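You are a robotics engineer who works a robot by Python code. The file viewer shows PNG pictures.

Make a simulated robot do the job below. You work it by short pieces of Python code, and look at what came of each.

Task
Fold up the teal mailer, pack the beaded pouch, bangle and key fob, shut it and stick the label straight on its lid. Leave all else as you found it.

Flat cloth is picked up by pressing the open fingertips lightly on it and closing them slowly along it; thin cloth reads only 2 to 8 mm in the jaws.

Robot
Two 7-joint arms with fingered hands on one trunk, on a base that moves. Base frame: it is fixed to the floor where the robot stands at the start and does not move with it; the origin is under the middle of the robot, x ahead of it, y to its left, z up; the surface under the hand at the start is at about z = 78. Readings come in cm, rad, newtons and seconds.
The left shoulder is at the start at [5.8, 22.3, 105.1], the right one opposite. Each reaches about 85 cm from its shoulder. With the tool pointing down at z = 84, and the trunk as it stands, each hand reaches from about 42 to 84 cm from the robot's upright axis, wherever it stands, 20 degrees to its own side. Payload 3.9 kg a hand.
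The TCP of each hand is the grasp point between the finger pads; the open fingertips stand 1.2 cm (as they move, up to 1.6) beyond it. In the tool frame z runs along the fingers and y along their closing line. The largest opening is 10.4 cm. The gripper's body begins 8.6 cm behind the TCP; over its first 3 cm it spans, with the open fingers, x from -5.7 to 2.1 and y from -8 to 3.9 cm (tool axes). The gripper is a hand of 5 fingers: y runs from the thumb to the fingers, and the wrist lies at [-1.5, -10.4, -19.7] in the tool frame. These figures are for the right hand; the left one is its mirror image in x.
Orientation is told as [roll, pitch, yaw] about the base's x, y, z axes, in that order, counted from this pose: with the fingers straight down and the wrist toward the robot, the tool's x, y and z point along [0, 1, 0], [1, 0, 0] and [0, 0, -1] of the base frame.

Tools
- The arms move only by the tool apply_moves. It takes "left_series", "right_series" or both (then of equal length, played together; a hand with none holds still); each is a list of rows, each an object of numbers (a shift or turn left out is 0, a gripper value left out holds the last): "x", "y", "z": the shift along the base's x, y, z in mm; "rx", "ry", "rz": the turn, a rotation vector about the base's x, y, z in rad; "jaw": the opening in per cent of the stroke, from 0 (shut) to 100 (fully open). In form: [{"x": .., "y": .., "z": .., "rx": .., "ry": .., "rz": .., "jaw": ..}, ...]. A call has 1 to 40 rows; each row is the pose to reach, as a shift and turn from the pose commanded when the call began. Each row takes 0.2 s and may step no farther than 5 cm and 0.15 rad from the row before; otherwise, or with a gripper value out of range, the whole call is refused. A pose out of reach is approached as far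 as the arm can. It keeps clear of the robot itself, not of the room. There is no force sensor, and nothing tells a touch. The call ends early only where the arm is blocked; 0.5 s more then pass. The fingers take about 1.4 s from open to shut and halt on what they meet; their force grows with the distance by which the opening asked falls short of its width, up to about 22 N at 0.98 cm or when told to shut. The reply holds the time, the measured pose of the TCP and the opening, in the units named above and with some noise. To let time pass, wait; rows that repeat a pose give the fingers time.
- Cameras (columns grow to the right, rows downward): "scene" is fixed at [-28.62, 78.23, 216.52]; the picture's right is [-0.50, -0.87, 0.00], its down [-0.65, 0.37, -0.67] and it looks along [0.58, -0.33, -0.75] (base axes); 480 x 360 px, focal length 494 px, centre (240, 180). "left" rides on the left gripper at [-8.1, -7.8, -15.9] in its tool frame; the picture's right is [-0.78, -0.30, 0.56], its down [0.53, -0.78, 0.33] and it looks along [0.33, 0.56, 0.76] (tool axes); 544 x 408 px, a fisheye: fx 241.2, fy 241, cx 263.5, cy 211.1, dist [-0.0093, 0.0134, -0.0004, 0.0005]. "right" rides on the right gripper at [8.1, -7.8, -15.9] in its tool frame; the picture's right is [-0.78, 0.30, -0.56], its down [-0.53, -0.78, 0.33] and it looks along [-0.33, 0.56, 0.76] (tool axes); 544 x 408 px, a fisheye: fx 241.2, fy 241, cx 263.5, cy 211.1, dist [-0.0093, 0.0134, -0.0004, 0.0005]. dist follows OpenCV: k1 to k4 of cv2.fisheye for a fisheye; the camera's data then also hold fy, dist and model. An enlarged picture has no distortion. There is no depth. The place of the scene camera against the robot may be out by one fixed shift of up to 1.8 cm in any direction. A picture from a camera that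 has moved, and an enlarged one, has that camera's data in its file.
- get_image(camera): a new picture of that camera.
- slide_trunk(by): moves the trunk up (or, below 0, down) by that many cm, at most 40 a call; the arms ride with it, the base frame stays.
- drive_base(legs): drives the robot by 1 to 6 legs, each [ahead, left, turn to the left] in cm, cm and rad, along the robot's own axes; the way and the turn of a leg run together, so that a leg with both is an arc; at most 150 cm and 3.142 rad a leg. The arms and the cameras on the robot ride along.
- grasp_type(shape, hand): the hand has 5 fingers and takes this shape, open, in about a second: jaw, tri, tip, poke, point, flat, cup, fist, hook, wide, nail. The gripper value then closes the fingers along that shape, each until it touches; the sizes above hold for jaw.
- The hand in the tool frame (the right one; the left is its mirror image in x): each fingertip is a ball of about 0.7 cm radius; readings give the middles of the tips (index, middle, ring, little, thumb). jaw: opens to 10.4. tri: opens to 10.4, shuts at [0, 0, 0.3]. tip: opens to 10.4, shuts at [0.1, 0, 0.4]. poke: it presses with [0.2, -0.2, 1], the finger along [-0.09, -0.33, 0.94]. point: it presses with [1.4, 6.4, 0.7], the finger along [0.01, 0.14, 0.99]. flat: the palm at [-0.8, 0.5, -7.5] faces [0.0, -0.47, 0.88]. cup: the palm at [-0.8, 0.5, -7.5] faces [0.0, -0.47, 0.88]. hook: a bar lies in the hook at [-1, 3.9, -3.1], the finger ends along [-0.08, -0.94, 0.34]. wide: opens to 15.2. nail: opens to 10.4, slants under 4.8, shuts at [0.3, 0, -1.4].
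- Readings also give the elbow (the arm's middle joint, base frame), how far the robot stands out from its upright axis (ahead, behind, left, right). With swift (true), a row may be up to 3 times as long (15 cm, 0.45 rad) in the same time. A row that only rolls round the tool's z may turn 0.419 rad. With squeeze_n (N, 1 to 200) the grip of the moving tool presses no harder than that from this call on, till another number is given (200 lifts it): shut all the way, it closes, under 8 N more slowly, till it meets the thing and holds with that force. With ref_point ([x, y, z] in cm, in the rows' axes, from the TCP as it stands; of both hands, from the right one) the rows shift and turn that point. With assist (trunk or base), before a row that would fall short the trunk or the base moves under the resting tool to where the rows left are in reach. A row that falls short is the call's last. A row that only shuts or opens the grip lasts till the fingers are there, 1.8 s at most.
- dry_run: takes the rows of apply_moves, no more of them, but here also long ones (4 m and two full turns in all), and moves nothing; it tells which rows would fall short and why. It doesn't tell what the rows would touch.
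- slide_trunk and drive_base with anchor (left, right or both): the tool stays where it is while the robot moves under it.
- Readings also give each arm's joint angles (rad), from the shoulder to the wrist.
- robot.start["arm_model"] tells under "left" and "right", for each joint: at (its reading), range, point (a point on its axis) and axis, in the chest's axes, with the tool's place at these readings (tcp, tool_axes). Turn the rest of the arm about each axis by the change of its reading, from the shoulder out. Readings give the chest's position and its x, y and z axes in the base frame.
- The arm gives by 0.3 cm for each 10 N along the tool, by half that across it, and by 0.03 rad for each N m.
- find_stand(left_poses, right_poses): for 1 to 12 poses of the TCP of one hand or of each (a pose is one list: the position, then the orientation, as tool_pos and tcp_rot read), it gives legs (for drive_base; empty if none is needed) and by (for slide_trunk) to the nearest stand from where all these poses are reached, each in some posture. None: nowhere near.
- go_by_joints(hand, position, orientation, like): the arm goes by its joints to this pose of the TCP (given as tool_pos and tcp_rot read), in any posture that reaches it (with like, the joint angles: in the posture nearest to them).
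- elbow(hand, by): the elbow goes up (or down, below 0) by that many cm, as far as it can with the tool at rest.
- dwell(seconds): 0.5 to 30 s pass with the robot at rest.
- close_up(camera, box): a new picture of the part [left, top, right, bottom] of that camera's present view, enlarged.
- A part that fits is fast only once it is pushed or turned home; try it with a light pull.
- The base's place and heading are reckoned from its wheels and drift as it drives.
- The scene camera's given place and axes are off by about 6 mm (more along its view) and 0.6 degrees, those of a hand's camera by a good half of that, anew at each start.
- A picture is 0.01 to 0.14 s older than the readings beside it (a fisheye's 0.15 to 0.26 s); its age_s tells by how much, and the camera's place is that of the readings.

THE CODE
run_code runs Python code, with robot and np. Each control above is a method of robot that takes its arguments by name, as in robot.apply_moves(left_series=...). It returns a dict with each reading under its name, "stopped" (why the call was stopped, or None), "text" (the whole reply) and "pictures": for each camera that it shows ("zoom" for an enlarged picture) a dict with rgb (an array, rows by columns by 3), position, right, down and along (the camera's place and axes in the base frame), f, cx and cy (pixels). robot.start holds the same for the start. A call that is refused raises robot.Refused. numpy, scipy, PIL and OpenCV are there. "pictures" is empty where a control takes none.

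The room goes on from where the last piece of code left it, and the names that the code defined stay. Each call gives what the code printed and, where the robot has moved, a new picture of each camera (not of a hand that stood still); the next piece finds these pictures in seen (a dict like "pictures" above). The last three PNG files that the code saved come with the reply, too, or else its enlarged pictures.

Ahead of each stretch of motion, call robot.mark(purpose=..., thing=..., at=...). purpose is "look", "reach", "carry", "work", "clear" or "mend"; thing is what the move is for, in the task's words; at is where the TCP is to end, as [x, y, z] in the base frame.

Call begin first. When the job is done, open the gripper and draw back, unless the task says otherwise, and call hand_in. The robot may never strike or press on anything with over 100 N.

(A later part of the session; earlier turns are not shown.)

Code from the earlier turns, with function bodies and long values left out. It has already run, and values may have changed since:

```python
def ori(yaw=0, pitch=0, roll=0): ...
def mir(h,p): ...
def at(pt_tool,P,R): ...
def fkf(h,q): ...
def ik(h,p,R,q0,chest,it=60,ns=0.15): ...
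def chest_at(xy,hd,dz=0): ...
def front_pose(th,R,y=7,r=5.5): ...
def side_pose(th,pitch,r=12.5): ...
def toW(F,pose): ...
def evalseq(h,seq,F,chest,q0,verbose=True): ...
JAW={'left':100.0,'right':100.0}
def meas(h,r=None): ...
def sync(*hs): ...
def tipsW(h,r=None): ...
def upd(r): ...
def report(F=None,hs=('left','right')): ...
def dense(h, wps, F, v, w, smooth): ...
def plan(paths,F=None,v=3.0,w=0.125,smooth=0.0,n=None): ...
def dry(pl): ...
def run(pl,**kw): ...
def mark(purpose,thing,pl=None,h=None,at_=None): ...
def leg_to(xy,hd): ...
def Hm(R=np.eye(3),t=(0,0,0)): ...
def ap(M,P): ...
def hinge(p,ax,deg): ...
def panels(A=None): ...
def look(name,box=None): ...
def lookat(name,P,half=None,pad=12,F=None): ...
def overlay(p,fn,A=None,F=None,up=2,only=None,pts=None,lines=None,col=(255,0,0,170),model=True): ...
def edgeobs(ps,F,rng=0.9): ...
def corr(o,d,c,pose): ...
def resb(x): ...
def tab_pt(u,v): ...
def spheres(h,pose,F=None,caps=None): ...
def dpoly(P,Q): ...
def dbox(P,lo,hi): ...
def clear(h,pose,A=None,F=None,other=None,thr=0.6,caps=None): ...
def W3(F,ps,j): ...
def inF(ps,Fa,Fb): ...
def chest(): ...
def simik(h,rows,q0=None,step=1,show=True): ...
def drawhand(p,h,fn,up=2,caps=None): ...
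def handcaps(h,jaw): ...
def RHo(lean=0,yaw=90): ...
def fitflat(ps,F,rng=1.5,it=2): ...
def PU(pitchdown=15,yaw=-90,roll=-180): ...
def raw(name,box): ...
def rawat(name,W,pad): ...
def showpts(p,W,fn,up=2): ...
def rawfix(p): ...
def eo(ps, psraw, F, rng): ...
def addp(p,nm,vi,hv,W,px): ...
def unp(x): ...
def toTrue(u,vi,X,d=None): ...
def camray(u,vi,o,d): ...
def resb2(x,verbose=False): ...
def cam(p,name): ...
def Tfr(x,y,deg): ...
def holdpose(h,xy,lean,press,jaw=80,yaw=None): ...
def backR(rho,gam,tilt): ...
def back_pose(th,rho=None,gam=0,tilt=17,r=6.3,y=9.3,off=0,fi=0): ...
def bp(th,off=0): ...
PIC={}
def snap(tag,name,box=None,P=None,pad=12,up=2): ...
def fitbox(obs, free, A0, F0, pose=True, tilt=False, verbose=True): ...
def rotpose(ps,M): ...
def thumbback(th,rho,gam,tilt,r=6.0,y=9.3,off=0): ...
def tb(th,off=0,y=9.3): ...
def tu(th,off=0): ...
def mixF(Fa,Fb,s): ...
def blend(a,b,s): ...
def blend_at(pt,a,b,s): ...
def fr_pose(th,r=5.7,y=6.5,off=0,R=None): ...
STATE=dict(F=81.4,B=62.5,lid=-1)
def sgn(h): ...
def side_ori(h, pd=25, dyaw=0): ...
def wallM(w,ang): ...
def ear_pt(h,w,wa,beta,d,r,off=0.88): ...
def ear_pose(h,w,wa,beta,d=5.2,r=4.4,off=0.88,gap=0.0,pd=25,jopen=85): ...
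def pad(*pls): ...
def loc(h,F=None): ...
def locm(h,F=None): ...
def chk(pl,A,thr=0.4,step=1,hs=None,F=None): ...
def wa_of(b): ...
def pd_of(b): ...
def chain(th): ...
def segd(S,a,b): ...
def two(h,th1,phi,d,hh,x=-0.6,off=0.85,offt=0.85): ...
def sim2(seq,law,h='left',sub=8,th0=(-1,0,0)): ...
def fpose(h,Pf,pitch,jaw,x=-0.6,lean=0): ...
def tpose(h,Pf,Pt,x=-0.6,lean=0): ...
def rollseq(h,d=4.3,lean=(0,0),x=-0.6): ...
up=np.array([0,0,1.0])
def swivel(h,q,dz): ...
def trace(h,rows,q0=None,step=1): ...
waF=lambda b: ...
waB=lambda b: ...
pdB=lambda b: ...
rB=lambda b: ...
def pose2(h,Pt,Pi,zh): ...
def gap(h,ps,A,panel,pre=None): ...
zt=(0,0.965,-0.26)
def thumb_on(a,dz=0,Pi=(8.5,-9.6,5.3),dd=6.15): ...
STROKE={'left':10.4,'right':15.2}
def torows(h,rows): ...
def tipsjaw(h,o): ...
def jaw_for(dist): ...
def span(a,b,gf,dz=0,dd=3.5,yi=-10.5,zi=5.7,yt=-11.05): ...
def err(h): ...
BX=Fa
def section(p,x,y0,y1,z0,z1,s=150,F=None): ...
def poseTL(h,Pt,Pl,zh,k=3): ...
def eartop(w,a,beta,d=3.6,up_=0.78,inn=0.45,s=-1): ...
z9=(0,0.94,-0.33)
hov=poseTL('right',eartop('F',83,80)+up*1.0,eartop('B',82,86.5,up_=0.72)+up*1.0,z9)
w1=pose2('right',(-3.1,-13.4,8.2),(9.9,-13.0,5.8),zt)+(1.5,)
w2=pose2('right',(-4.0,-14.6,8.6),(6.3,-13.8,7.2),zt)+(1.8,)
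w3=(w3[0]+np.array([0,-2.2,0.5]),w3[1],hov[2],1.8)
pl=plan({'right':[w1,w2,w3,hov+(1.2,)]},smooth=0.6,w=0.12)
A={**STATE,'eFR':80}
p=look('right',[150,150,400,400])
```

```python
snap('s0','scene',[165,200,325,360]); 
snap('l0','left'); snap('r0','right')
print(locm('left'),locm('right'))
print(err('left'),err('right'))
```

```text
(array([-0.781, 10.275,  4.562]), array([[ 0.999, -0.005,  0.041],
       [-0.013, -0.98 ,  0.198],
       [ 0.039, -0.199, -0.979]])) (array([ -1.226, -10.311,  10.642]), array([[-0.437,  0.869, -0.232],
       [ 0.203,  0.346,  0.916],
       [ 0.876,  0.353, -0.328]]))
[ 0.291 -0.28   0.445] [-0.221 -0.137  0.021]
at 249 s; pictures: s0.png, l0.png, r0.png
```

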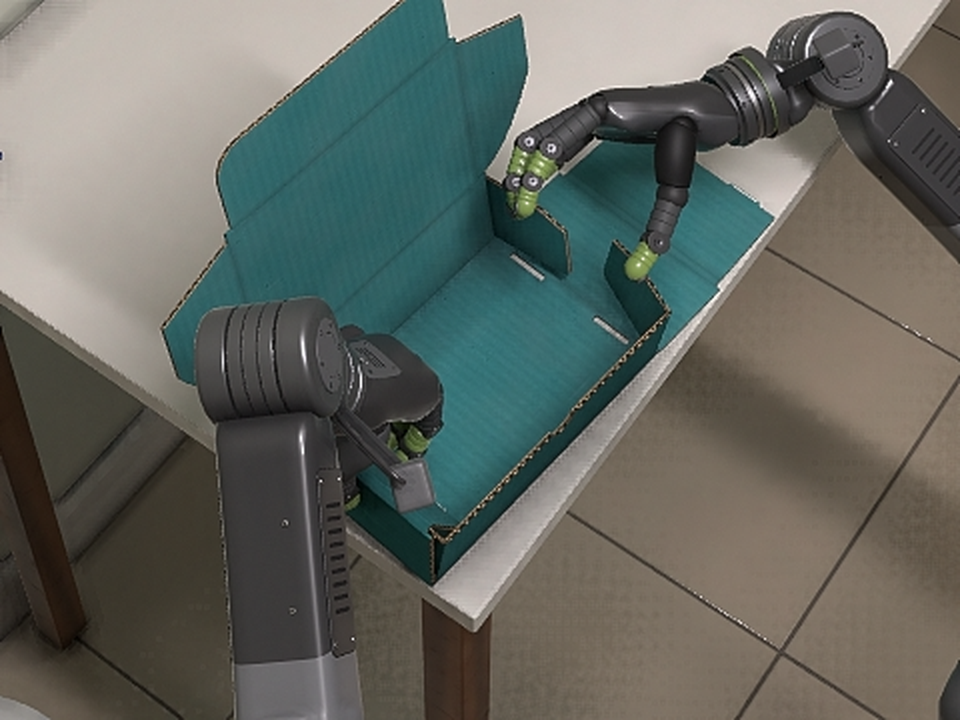

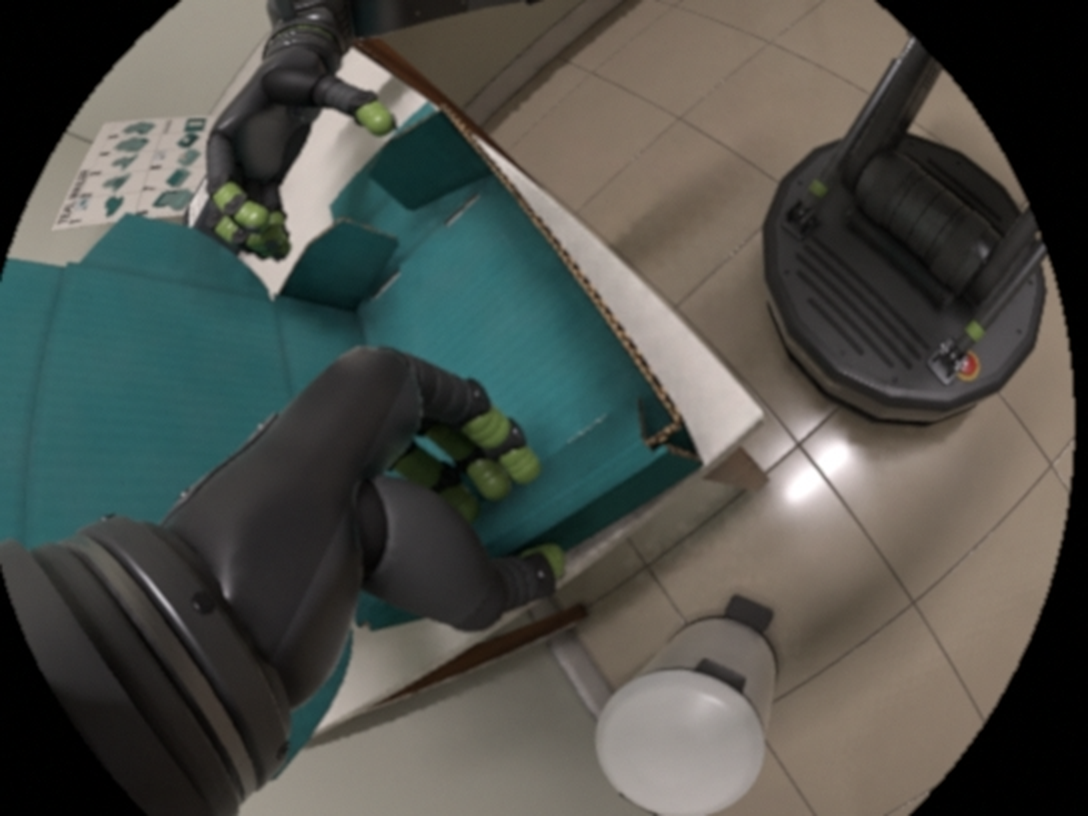

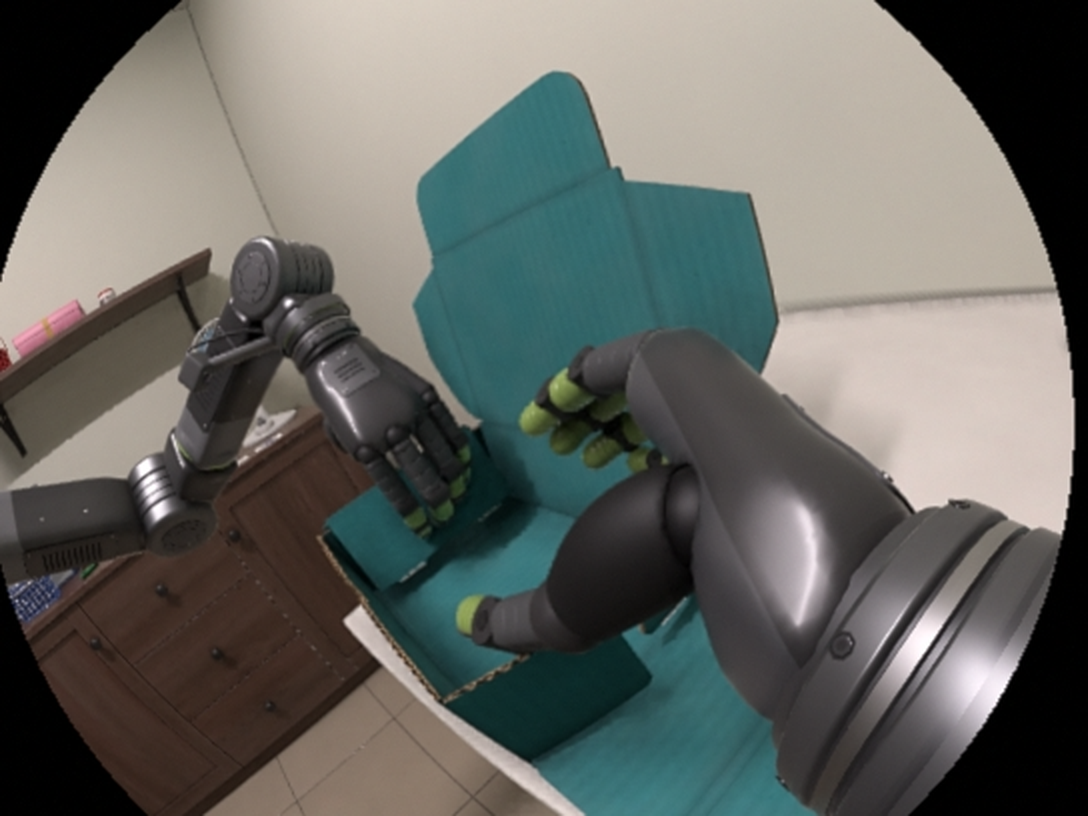

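```python
print(z9)
def earspose(aF,aB,lift=0,bF=72,bB=86.5,zh=z9):
    return poseTL('right',eartop('F',aF,bF)+up*lift,eartop('B',aB,bB,up_=0.72)+up*lift,zh)
for aF,aB in [(83,82),(86,85),(89,88.5),(91.8,91.8)]:
    ps=earspose(aF,aB)
    A=dict(STATE,F=aF,B=aB)
    tp=tipsjaw('right',ps[2]*0.104)
    P=ps[0]+tp@ps[1].T
    print(aF,aB,np.round(ps[0],2),round(ps[2],1)); print(np.round(P,2))
    print(clear('right',W3(BX,ps[:2],ps[2]) if False else (BX.w(ps[0]),BX.R@ps[1],ps[2]),A,thr=0.8))
```

```text
(0, 0.94, -0.33)
83 82 [ -1.08 -10.47   9.62] 69.9
[[  2.23  -8.37  11.59]
 [  2.98  -8.6   10.07]
 [  3.93  -9.22   8.78]
 [  4.95 -11.07   7.96]
 [ -4.88 -11.98   7.97]]
['eFR:td 0.0', 'eBR:f3d -0.0']
86 85 [ -1.18 -10.57   9.44] 60.6
[[  1.59  -8.58  11.36]
 [  2.4   -8.78   9.88]
 [  3.41  -9.35   8.62]
 [  4.54 -11.07   7.82]
 [ -4.47 -11.98   7.82]]
['eFR:td 0.0', 'eBR:f3d -0.0']
89 88.5 [ -1.33 -10.7    9.22] 50.5
[[  0.85  -8.85  11.06]
 [  1.73  -9.     9.62]
 [  2.82  -9.5    8.4 ]
 [  4.08 -11.07   7.62]
 [ -4.07 -11.98   7.65]]
['eFR:td 0.0', 'eBR:f3d -0.0']
91.8 91.8 [ -1.47 -10.85   8.97] 40.8
[[  0.13  -9.17  10.71]
 [  1.1   -9.25   9.32]
 [  2.26  -9.66   8.16]
 [  3.65 -11.07   7.42]
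 [ -3.7  -11.98   7.48]]
['eFR:td 0.0', 'eBR:f3d -0.0']
at 249 s; pictures: none, as the robot has not moved
```

```python
cor=np.array([0.2,0.14,-0.03])
def EP(aF,aB,lift=0,**k):
    p,R,j=earspose(aF,aB,lift,**k); return (p+cor,R,j)
pl=plan({'right':[EP(83,82,0.5),EP(84,83,-0.05)]},v=0.6)
print(len(pl['right']))
mark('reach','teal mailer ears',pl)
r=run(pl); print(err('right'),err('left'),r['right'].get('opening') if isinstance(r.get('right'),dict) else '')
report()
snap('s0','scene',[205,225,305,300]); 
lookat
p=snap('l0','left',P=BX.w(np.array([[-8,-13,9],[8,-13,9],[8,-10,0],[-8,-10,0]])))
p=snap('r0','right',P=BX.w(np.array([[-8,-13,9],[8,-13,9],[8,-10,4],[-8,-10,4]])))
```

```text
3
[-0.125 -0.082 -0.001] [ 0.297 -0.261  0.445] 
t 250.4 stopped None
left tcp [-0.77 10.29  4.56] err [ 0.3  -0.26  0.45] [-0.013 -0.005 -0.006] open 3.03 jaw q [ 1.22  0.41 -0.79  1.57  1.34 -1.72 -0.79] elbow [-22.  33.  13.]
   tips [[-1.34, 8.27, 3.82], [0.32, 8.08, 3.88], [1.97, 8.49, 4.32], [3.4, 7.95, 5.45], [-0.92, 12.36, 4.77]]
right tcp [ -1.04 -10.44   9.48] err [-0.12 -0.08 -0.  ] [-0.005 -0.    -0.002] open 6.89 wide q [ 0.44  0.33  0.06  1.81  1.66 -1.23  0.06] elbow [-31. -36.  -2.]
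   tips [[2.1, -8.39, 11.43], [2.99, -8.56, 9.89], [3.85, -9.14, 8.72], [4.92, -10.58, 7.76], [-4.64, -11.79, 7.86]]
Traceback (most recent call last):
  File "code41", line 4, in snap
    p=look(name,box) if P is None else lookat(name,P,pad=pad); PIC[tag]=p
                                       ~~~~~~^^^^^^^^^^^^^^^^
  File "code14", line 40, in lookat
    return look(name,[max(0,lo[0]),max(0,lo[1]),min(w,hi[0]),min(h,hi[1])])
  File "code14", line 36, in look
    return cam(zoom(name,[int(b) for b in box]),name)
               ~~~~^^^^^^^^^^^^^^^^^^^^^^^^^^^^
  File "code2", line 3, in zoom
    r=robot.close_up(camera=cam, box=box); p=r['pictures']['zoom']
Refused: 455 is not a number from 0 to 408
at 250 s; pictures: scene, right, s0.png
```

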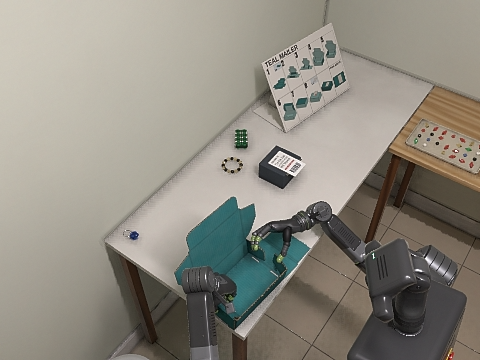

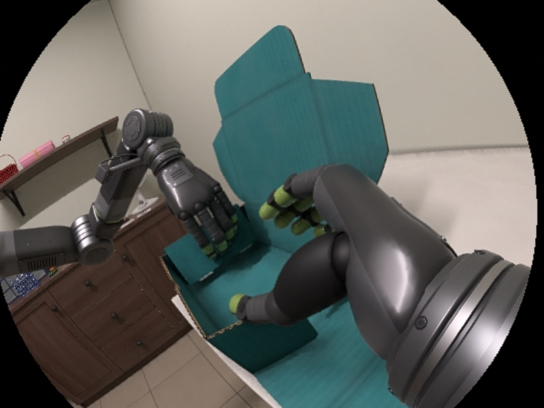

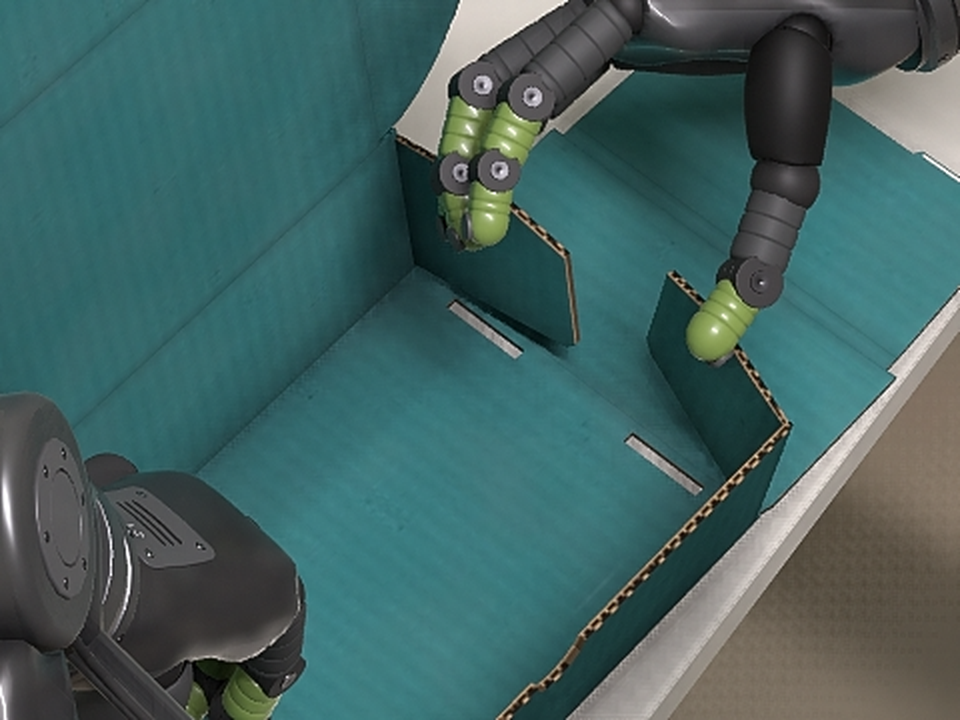

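```python
snap('l0','left',[90,20,290,170]); snap('r0','right',[190,180,400,380])
overlay(PIC['s0'],'o0.png',STATE)
```

```text
at 250 s; pictures: l0.png, r0.png, o0.png
```

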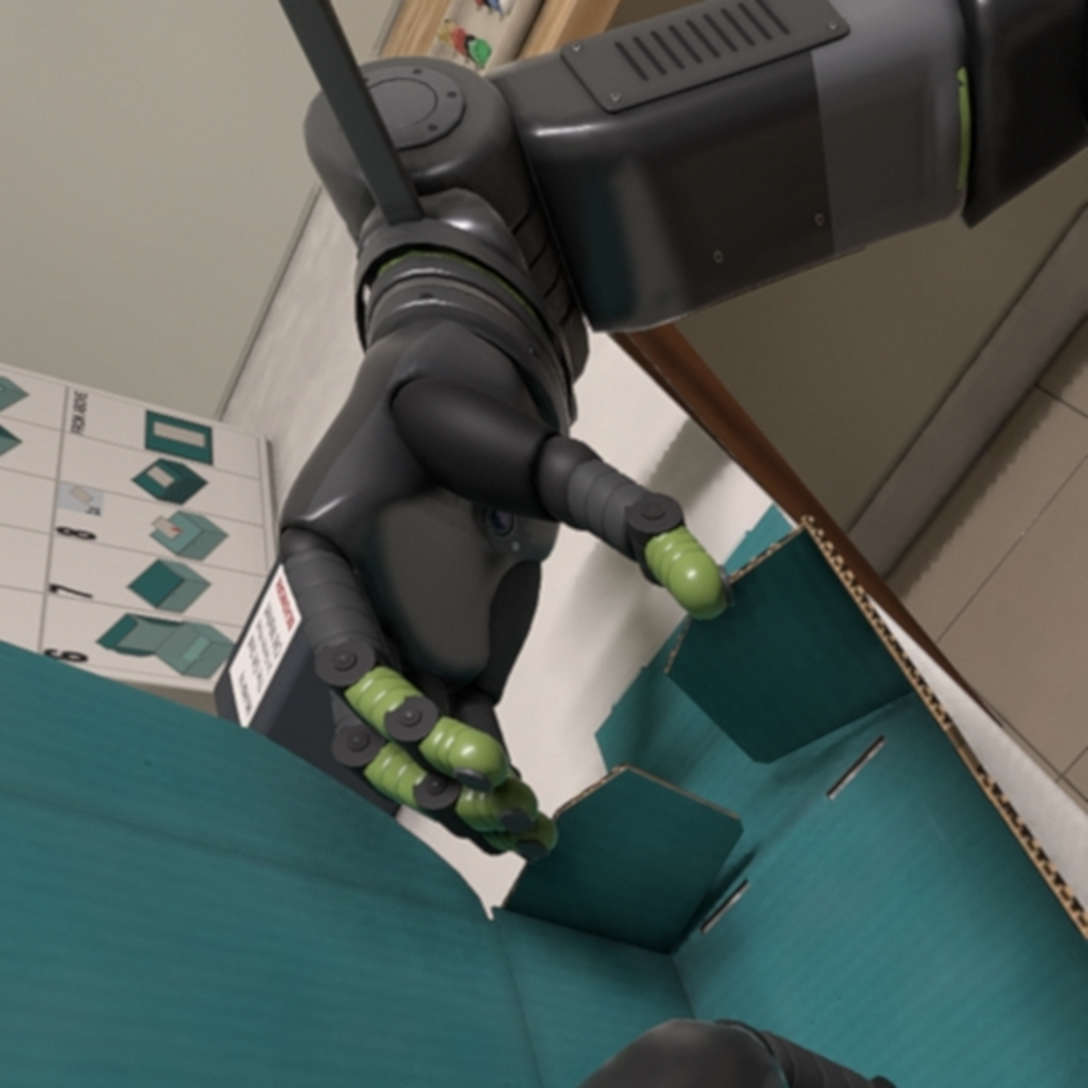

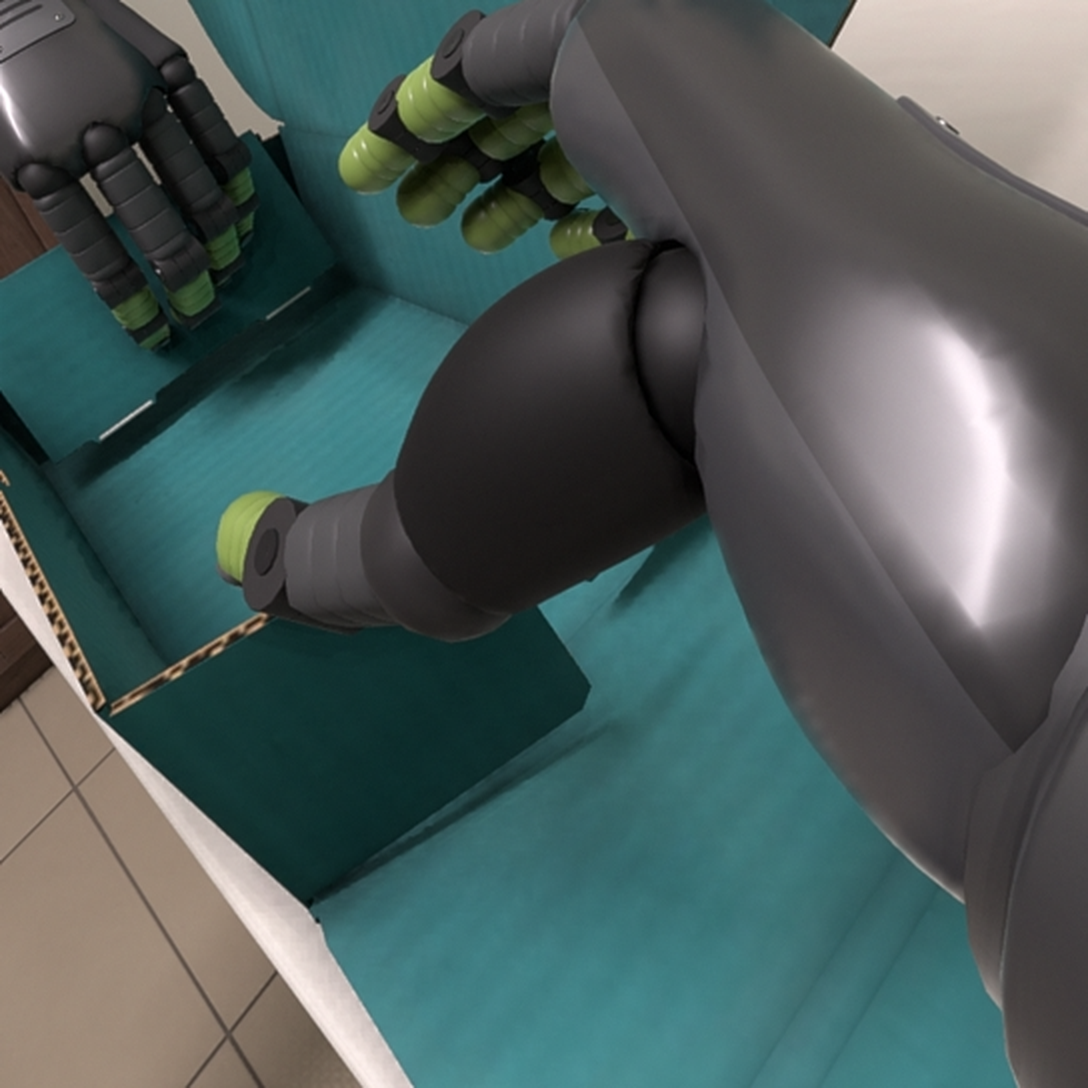

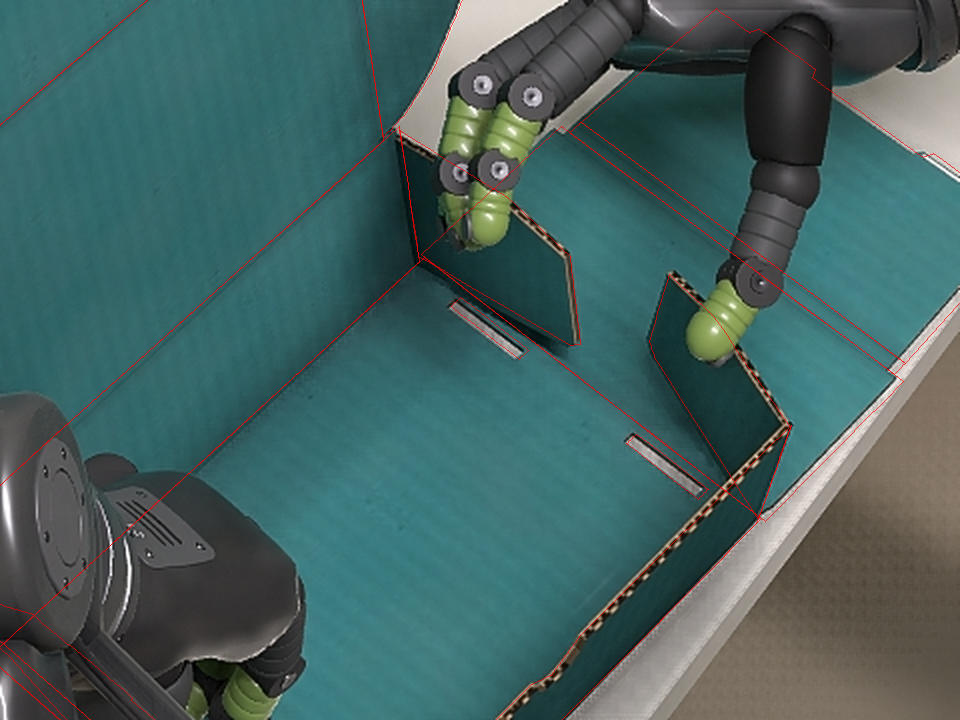

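```python
for phi in [135,140,145,150,160,170,180]:
    ps,pi=tpose('left',*two('left',89,phi,4.7,4.6),x=-0.8,lean=2)
    tp=tipsjaw('left',ps[2]*0.104); P=ps[0]+tp@ps[1].T
    print(phi,np.round(ps[0],2),round(pi,1),round(ps[2],1),np.round(P[[0,1,4]],2).tolist())
print(loc('left'),JAW)
print(np.round(chain([88,44,105]),2),np.round(chain([88,76,76]),2),np.round(chain([90,90,90]),2))
```

```text
135 [-1.06  9.8   5.13] 4.8 37.0 [[-1.65, 7.15, 4.97], [0.05, 7.16, 5.0], [-1.05, 12.48, 4.64]]
140 [-1.06  9.9   4.95] 1.0 34.7 [[-1.65, 7.39, 4.61], [0.05, 7.39, 4.64], [-1.05, 12.48, 4.64]]
145 [-1.06 10.01  4.78] -2.9 32.3 [[-1.65, 7.66, 4.27], [0.05, 7.66, 4.3], [-1.05, 12.48, 4.64]]
150 [-1.06 10.14  4.62] -7.0 29.8 [[-1.65, 7.95, 3.96], [0.05, 7.95, 3.99], [-1.05, 12.49, 4.64]]
160 [-1.06 10.42  4.34] -15.8 24.8 [[-1.65, 8.62, 3.41], [0.05, 8.61, 3.45], [-1.05, 12.5, 4.64]]
170 [-1.06 10.74  4.1 ] -25.7 19.8 [[-1.65, 9.36, 2.99], [0.05, 9.34, 3.03], [-1.05, 12.5, 4.64]]
180 [-1.06 11.09  3.92] -37.2 15.0 [[-1.65, 10.16, 2.71], [0.05, 10.13, 2.74], [-1.05, 12.51, 4.65]]
(array([-1.072, 10.555,  4.116]), array([[ 0.999,  0.   ,  0.035],
       [-0.007, -0.978,  0.211],
       [ 0.034, -0.211, -0.977]])) {'left': 23.16705079858726, 'right': 66.81963185138045}
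[[11.55  0.1 ]
 [11.8   7.4 ]
 [11.4   7.84]
 [ 7.48  1.8 ]] [[11.55  0.1 ]
 [11.8   7.4 ]
 [11.23  7.56]
 [ 7.63  1.33]] [[11.55  0.1 ]
 [11.55  7.4 ]
 [10.95  7.4 ]
 [10.95  0.2 ]]
at 250 s; pictures: none, as the robot has not moved
```

```python
psL,_=tpose('left',*two('left',89,143,4.7,4.6),x=-0.8,lean=2)
plL=plan({'left':[psL]},n=3)
plR=plan({'right':[EP(85,84.5,-0.05),EP(88,87.5,-0.08),EP(91,91,-0.12)]},n=7)
pl=pad(plL,plR)
mark('work','teal mailer walls',pl,h='right')
r=run(pl); report()
snap('s0','scene',[195,215,315,345]); snap('r0','right',[130,130,400,380]); snap('l0','left',[90,20,400,330])
```

```text
t 253.2 stopped None
left tcp [-1.    9.88  4.78] err [ 0.06 -0.08 -0.07] [ 0.009 -0.003  0.   ] open 3.38 jaw q [ 1.15  0.44 -0.7   1.57  1.43 -1.66 -0.84] elbow [-24.  34.  12.]
   tips [[-1.57, 7.59, 4.43], [0.11, 7.59, 4.48], [1.81, 7.89, 4.85], [3.26, 7.55, 6.01], [-1.0, 12.12, 4.58]]
right tcp [ -1.26 -10.59   9.14] err [-0.02  0.07  0.25] [-0.008  0.005 -0.01 ] open 4.47 wide q [ 0.48  0.31  0.07  1.71  1.76 -1.31 -0.13] elbow [-30. -35.  -2.]
   tips [[0.37, -8.85, 10.82], [1.43, -9.04, 9.48], [2.48, -9.49, 8.29], [3.88, -10.67, 7.51], [-3.72, -11.7, 7.77]]
at 253 s; pictures: scene, right, left, s0.png, r0.png, l0.png
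```

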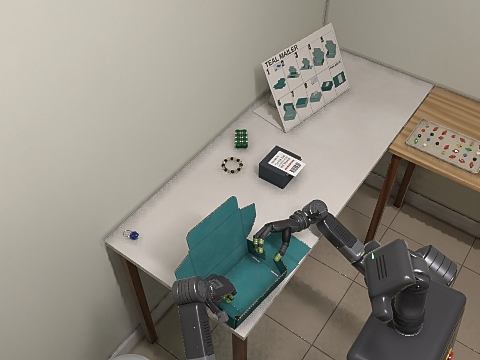

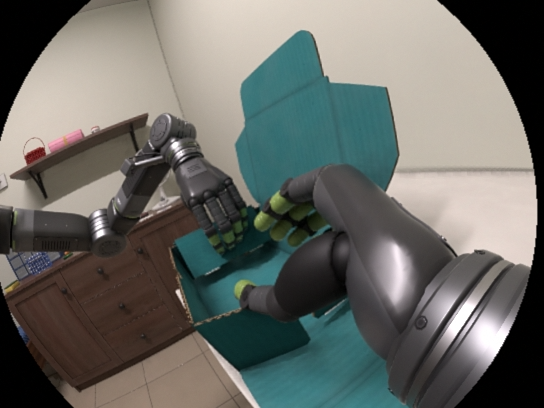

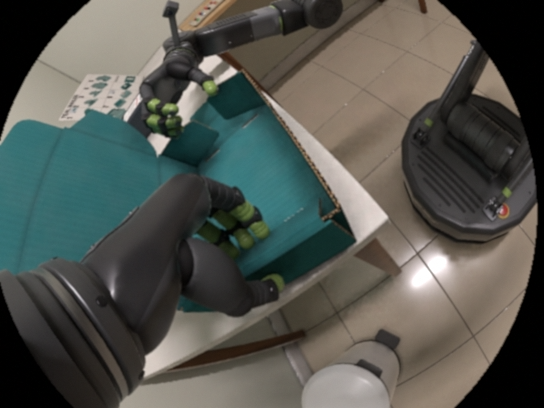

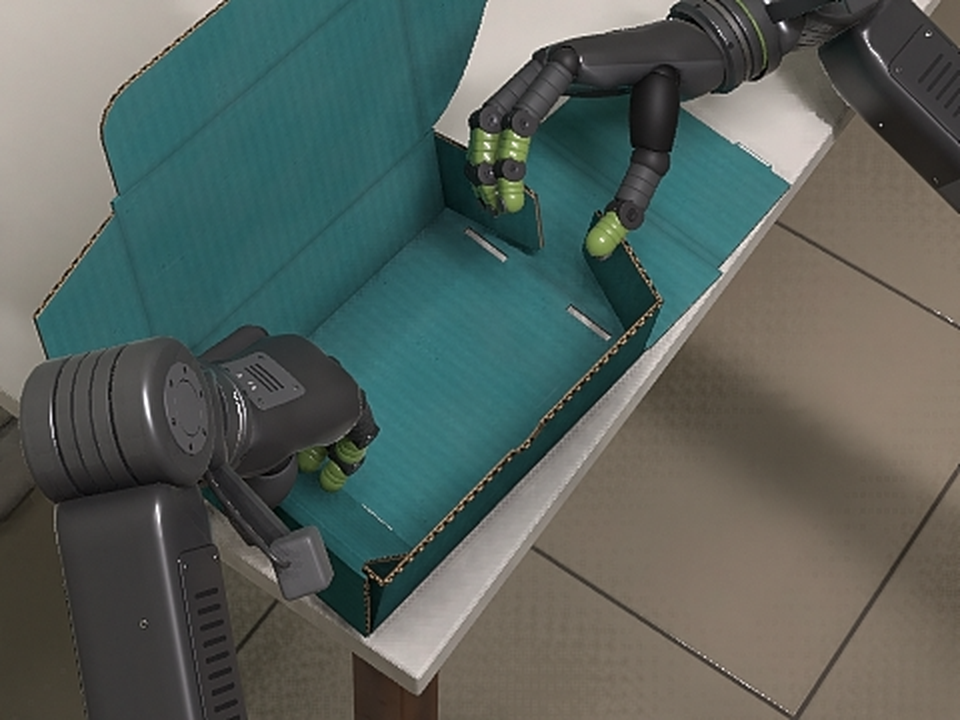

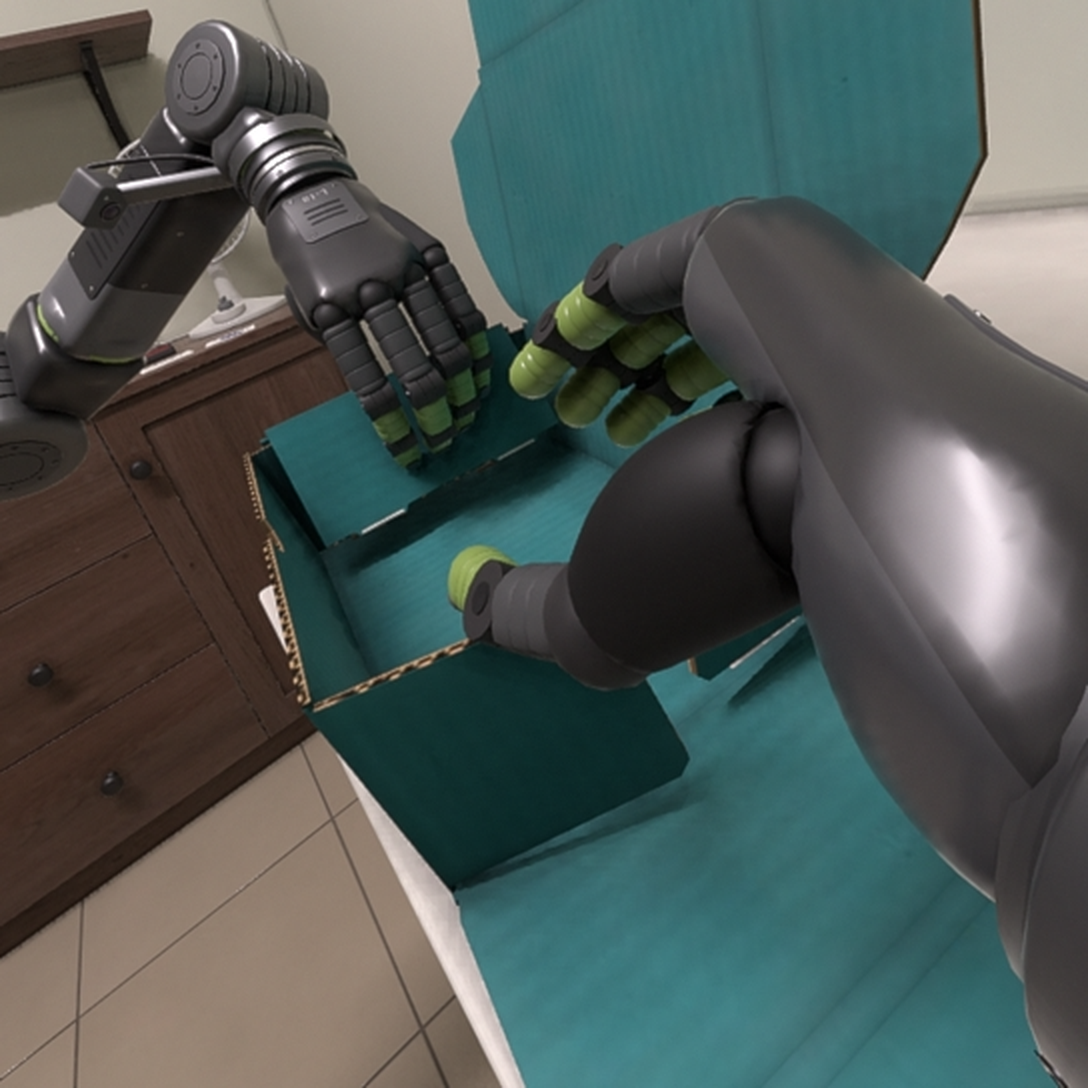

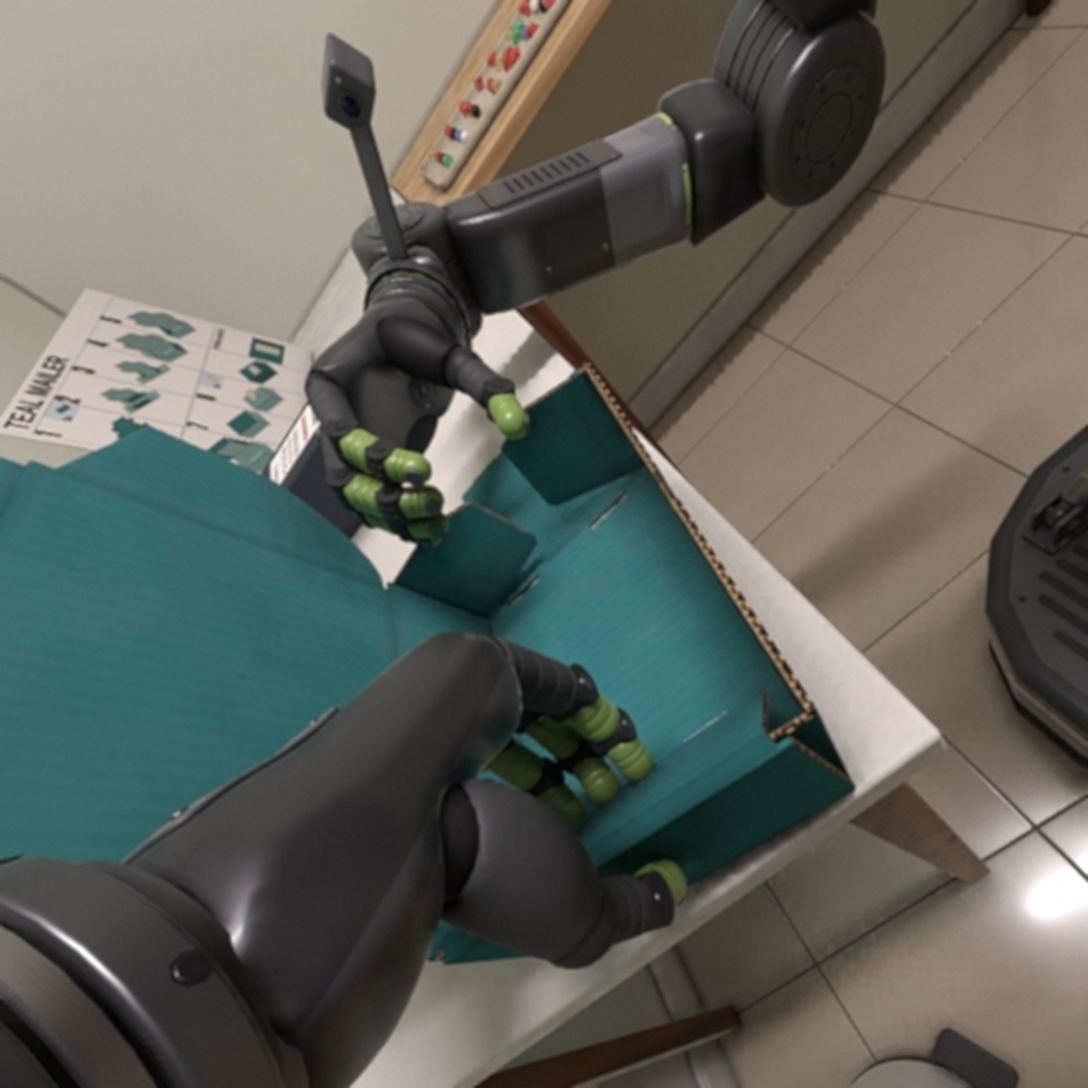

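```python
overlay(PIC['s0'],'o0.png',STATE)
overlay(PIC['r0'],'o1.png',STATE)
overlay(PIC['l0'],'o2.png',STATE)
```

```text
at 253 s; pictures: o0.png, o1.png, o2.png
```

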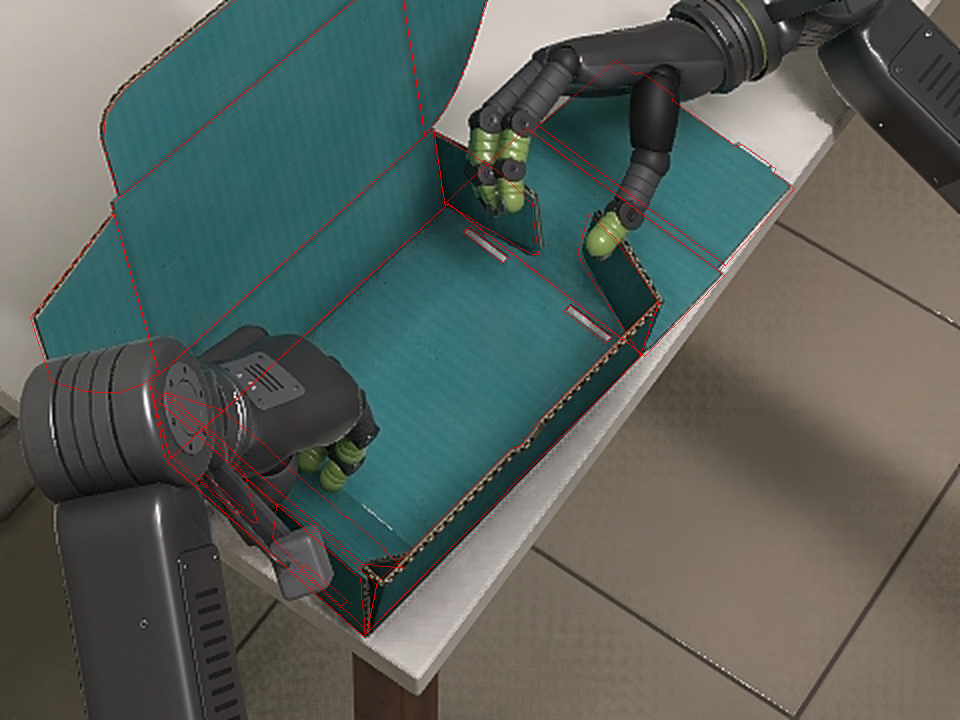

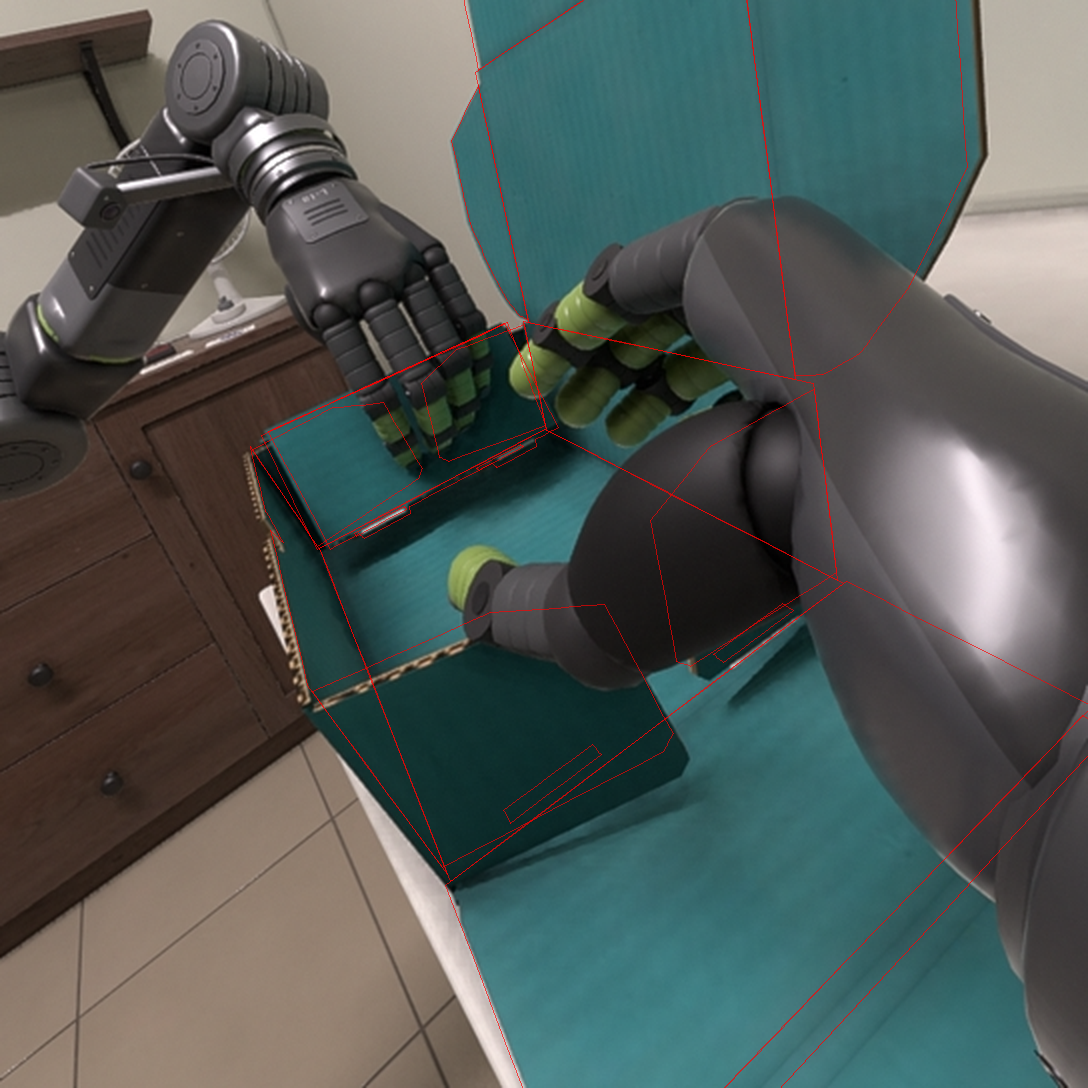

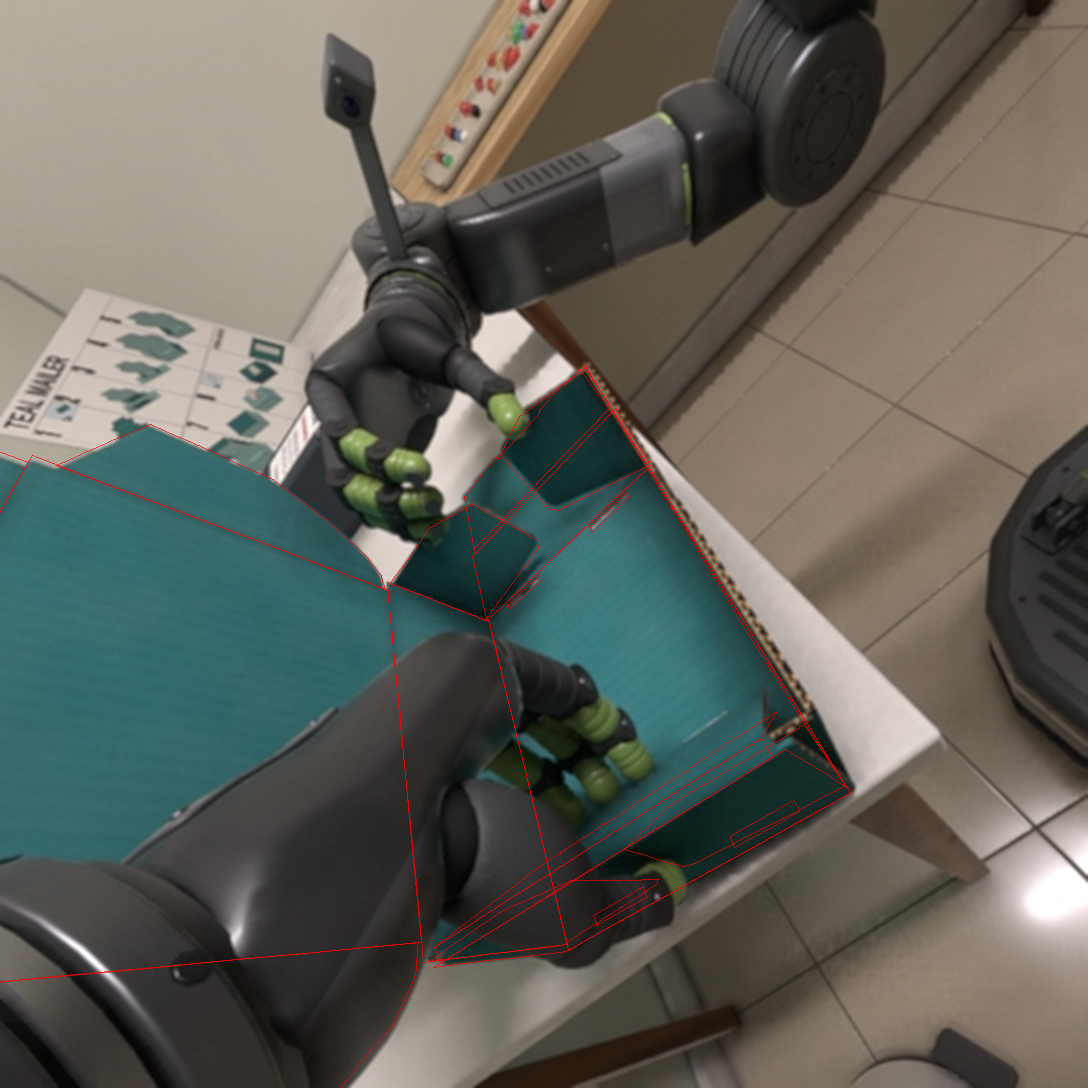

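```python
snap('l1','left',[300,190,370,260]); snap('s1','scene',[228,305,258,335]); snap('r1','right',[170,215,250,295])
```

```text
at 253 s; pictures: l1.png, s1.png, r1.png
```

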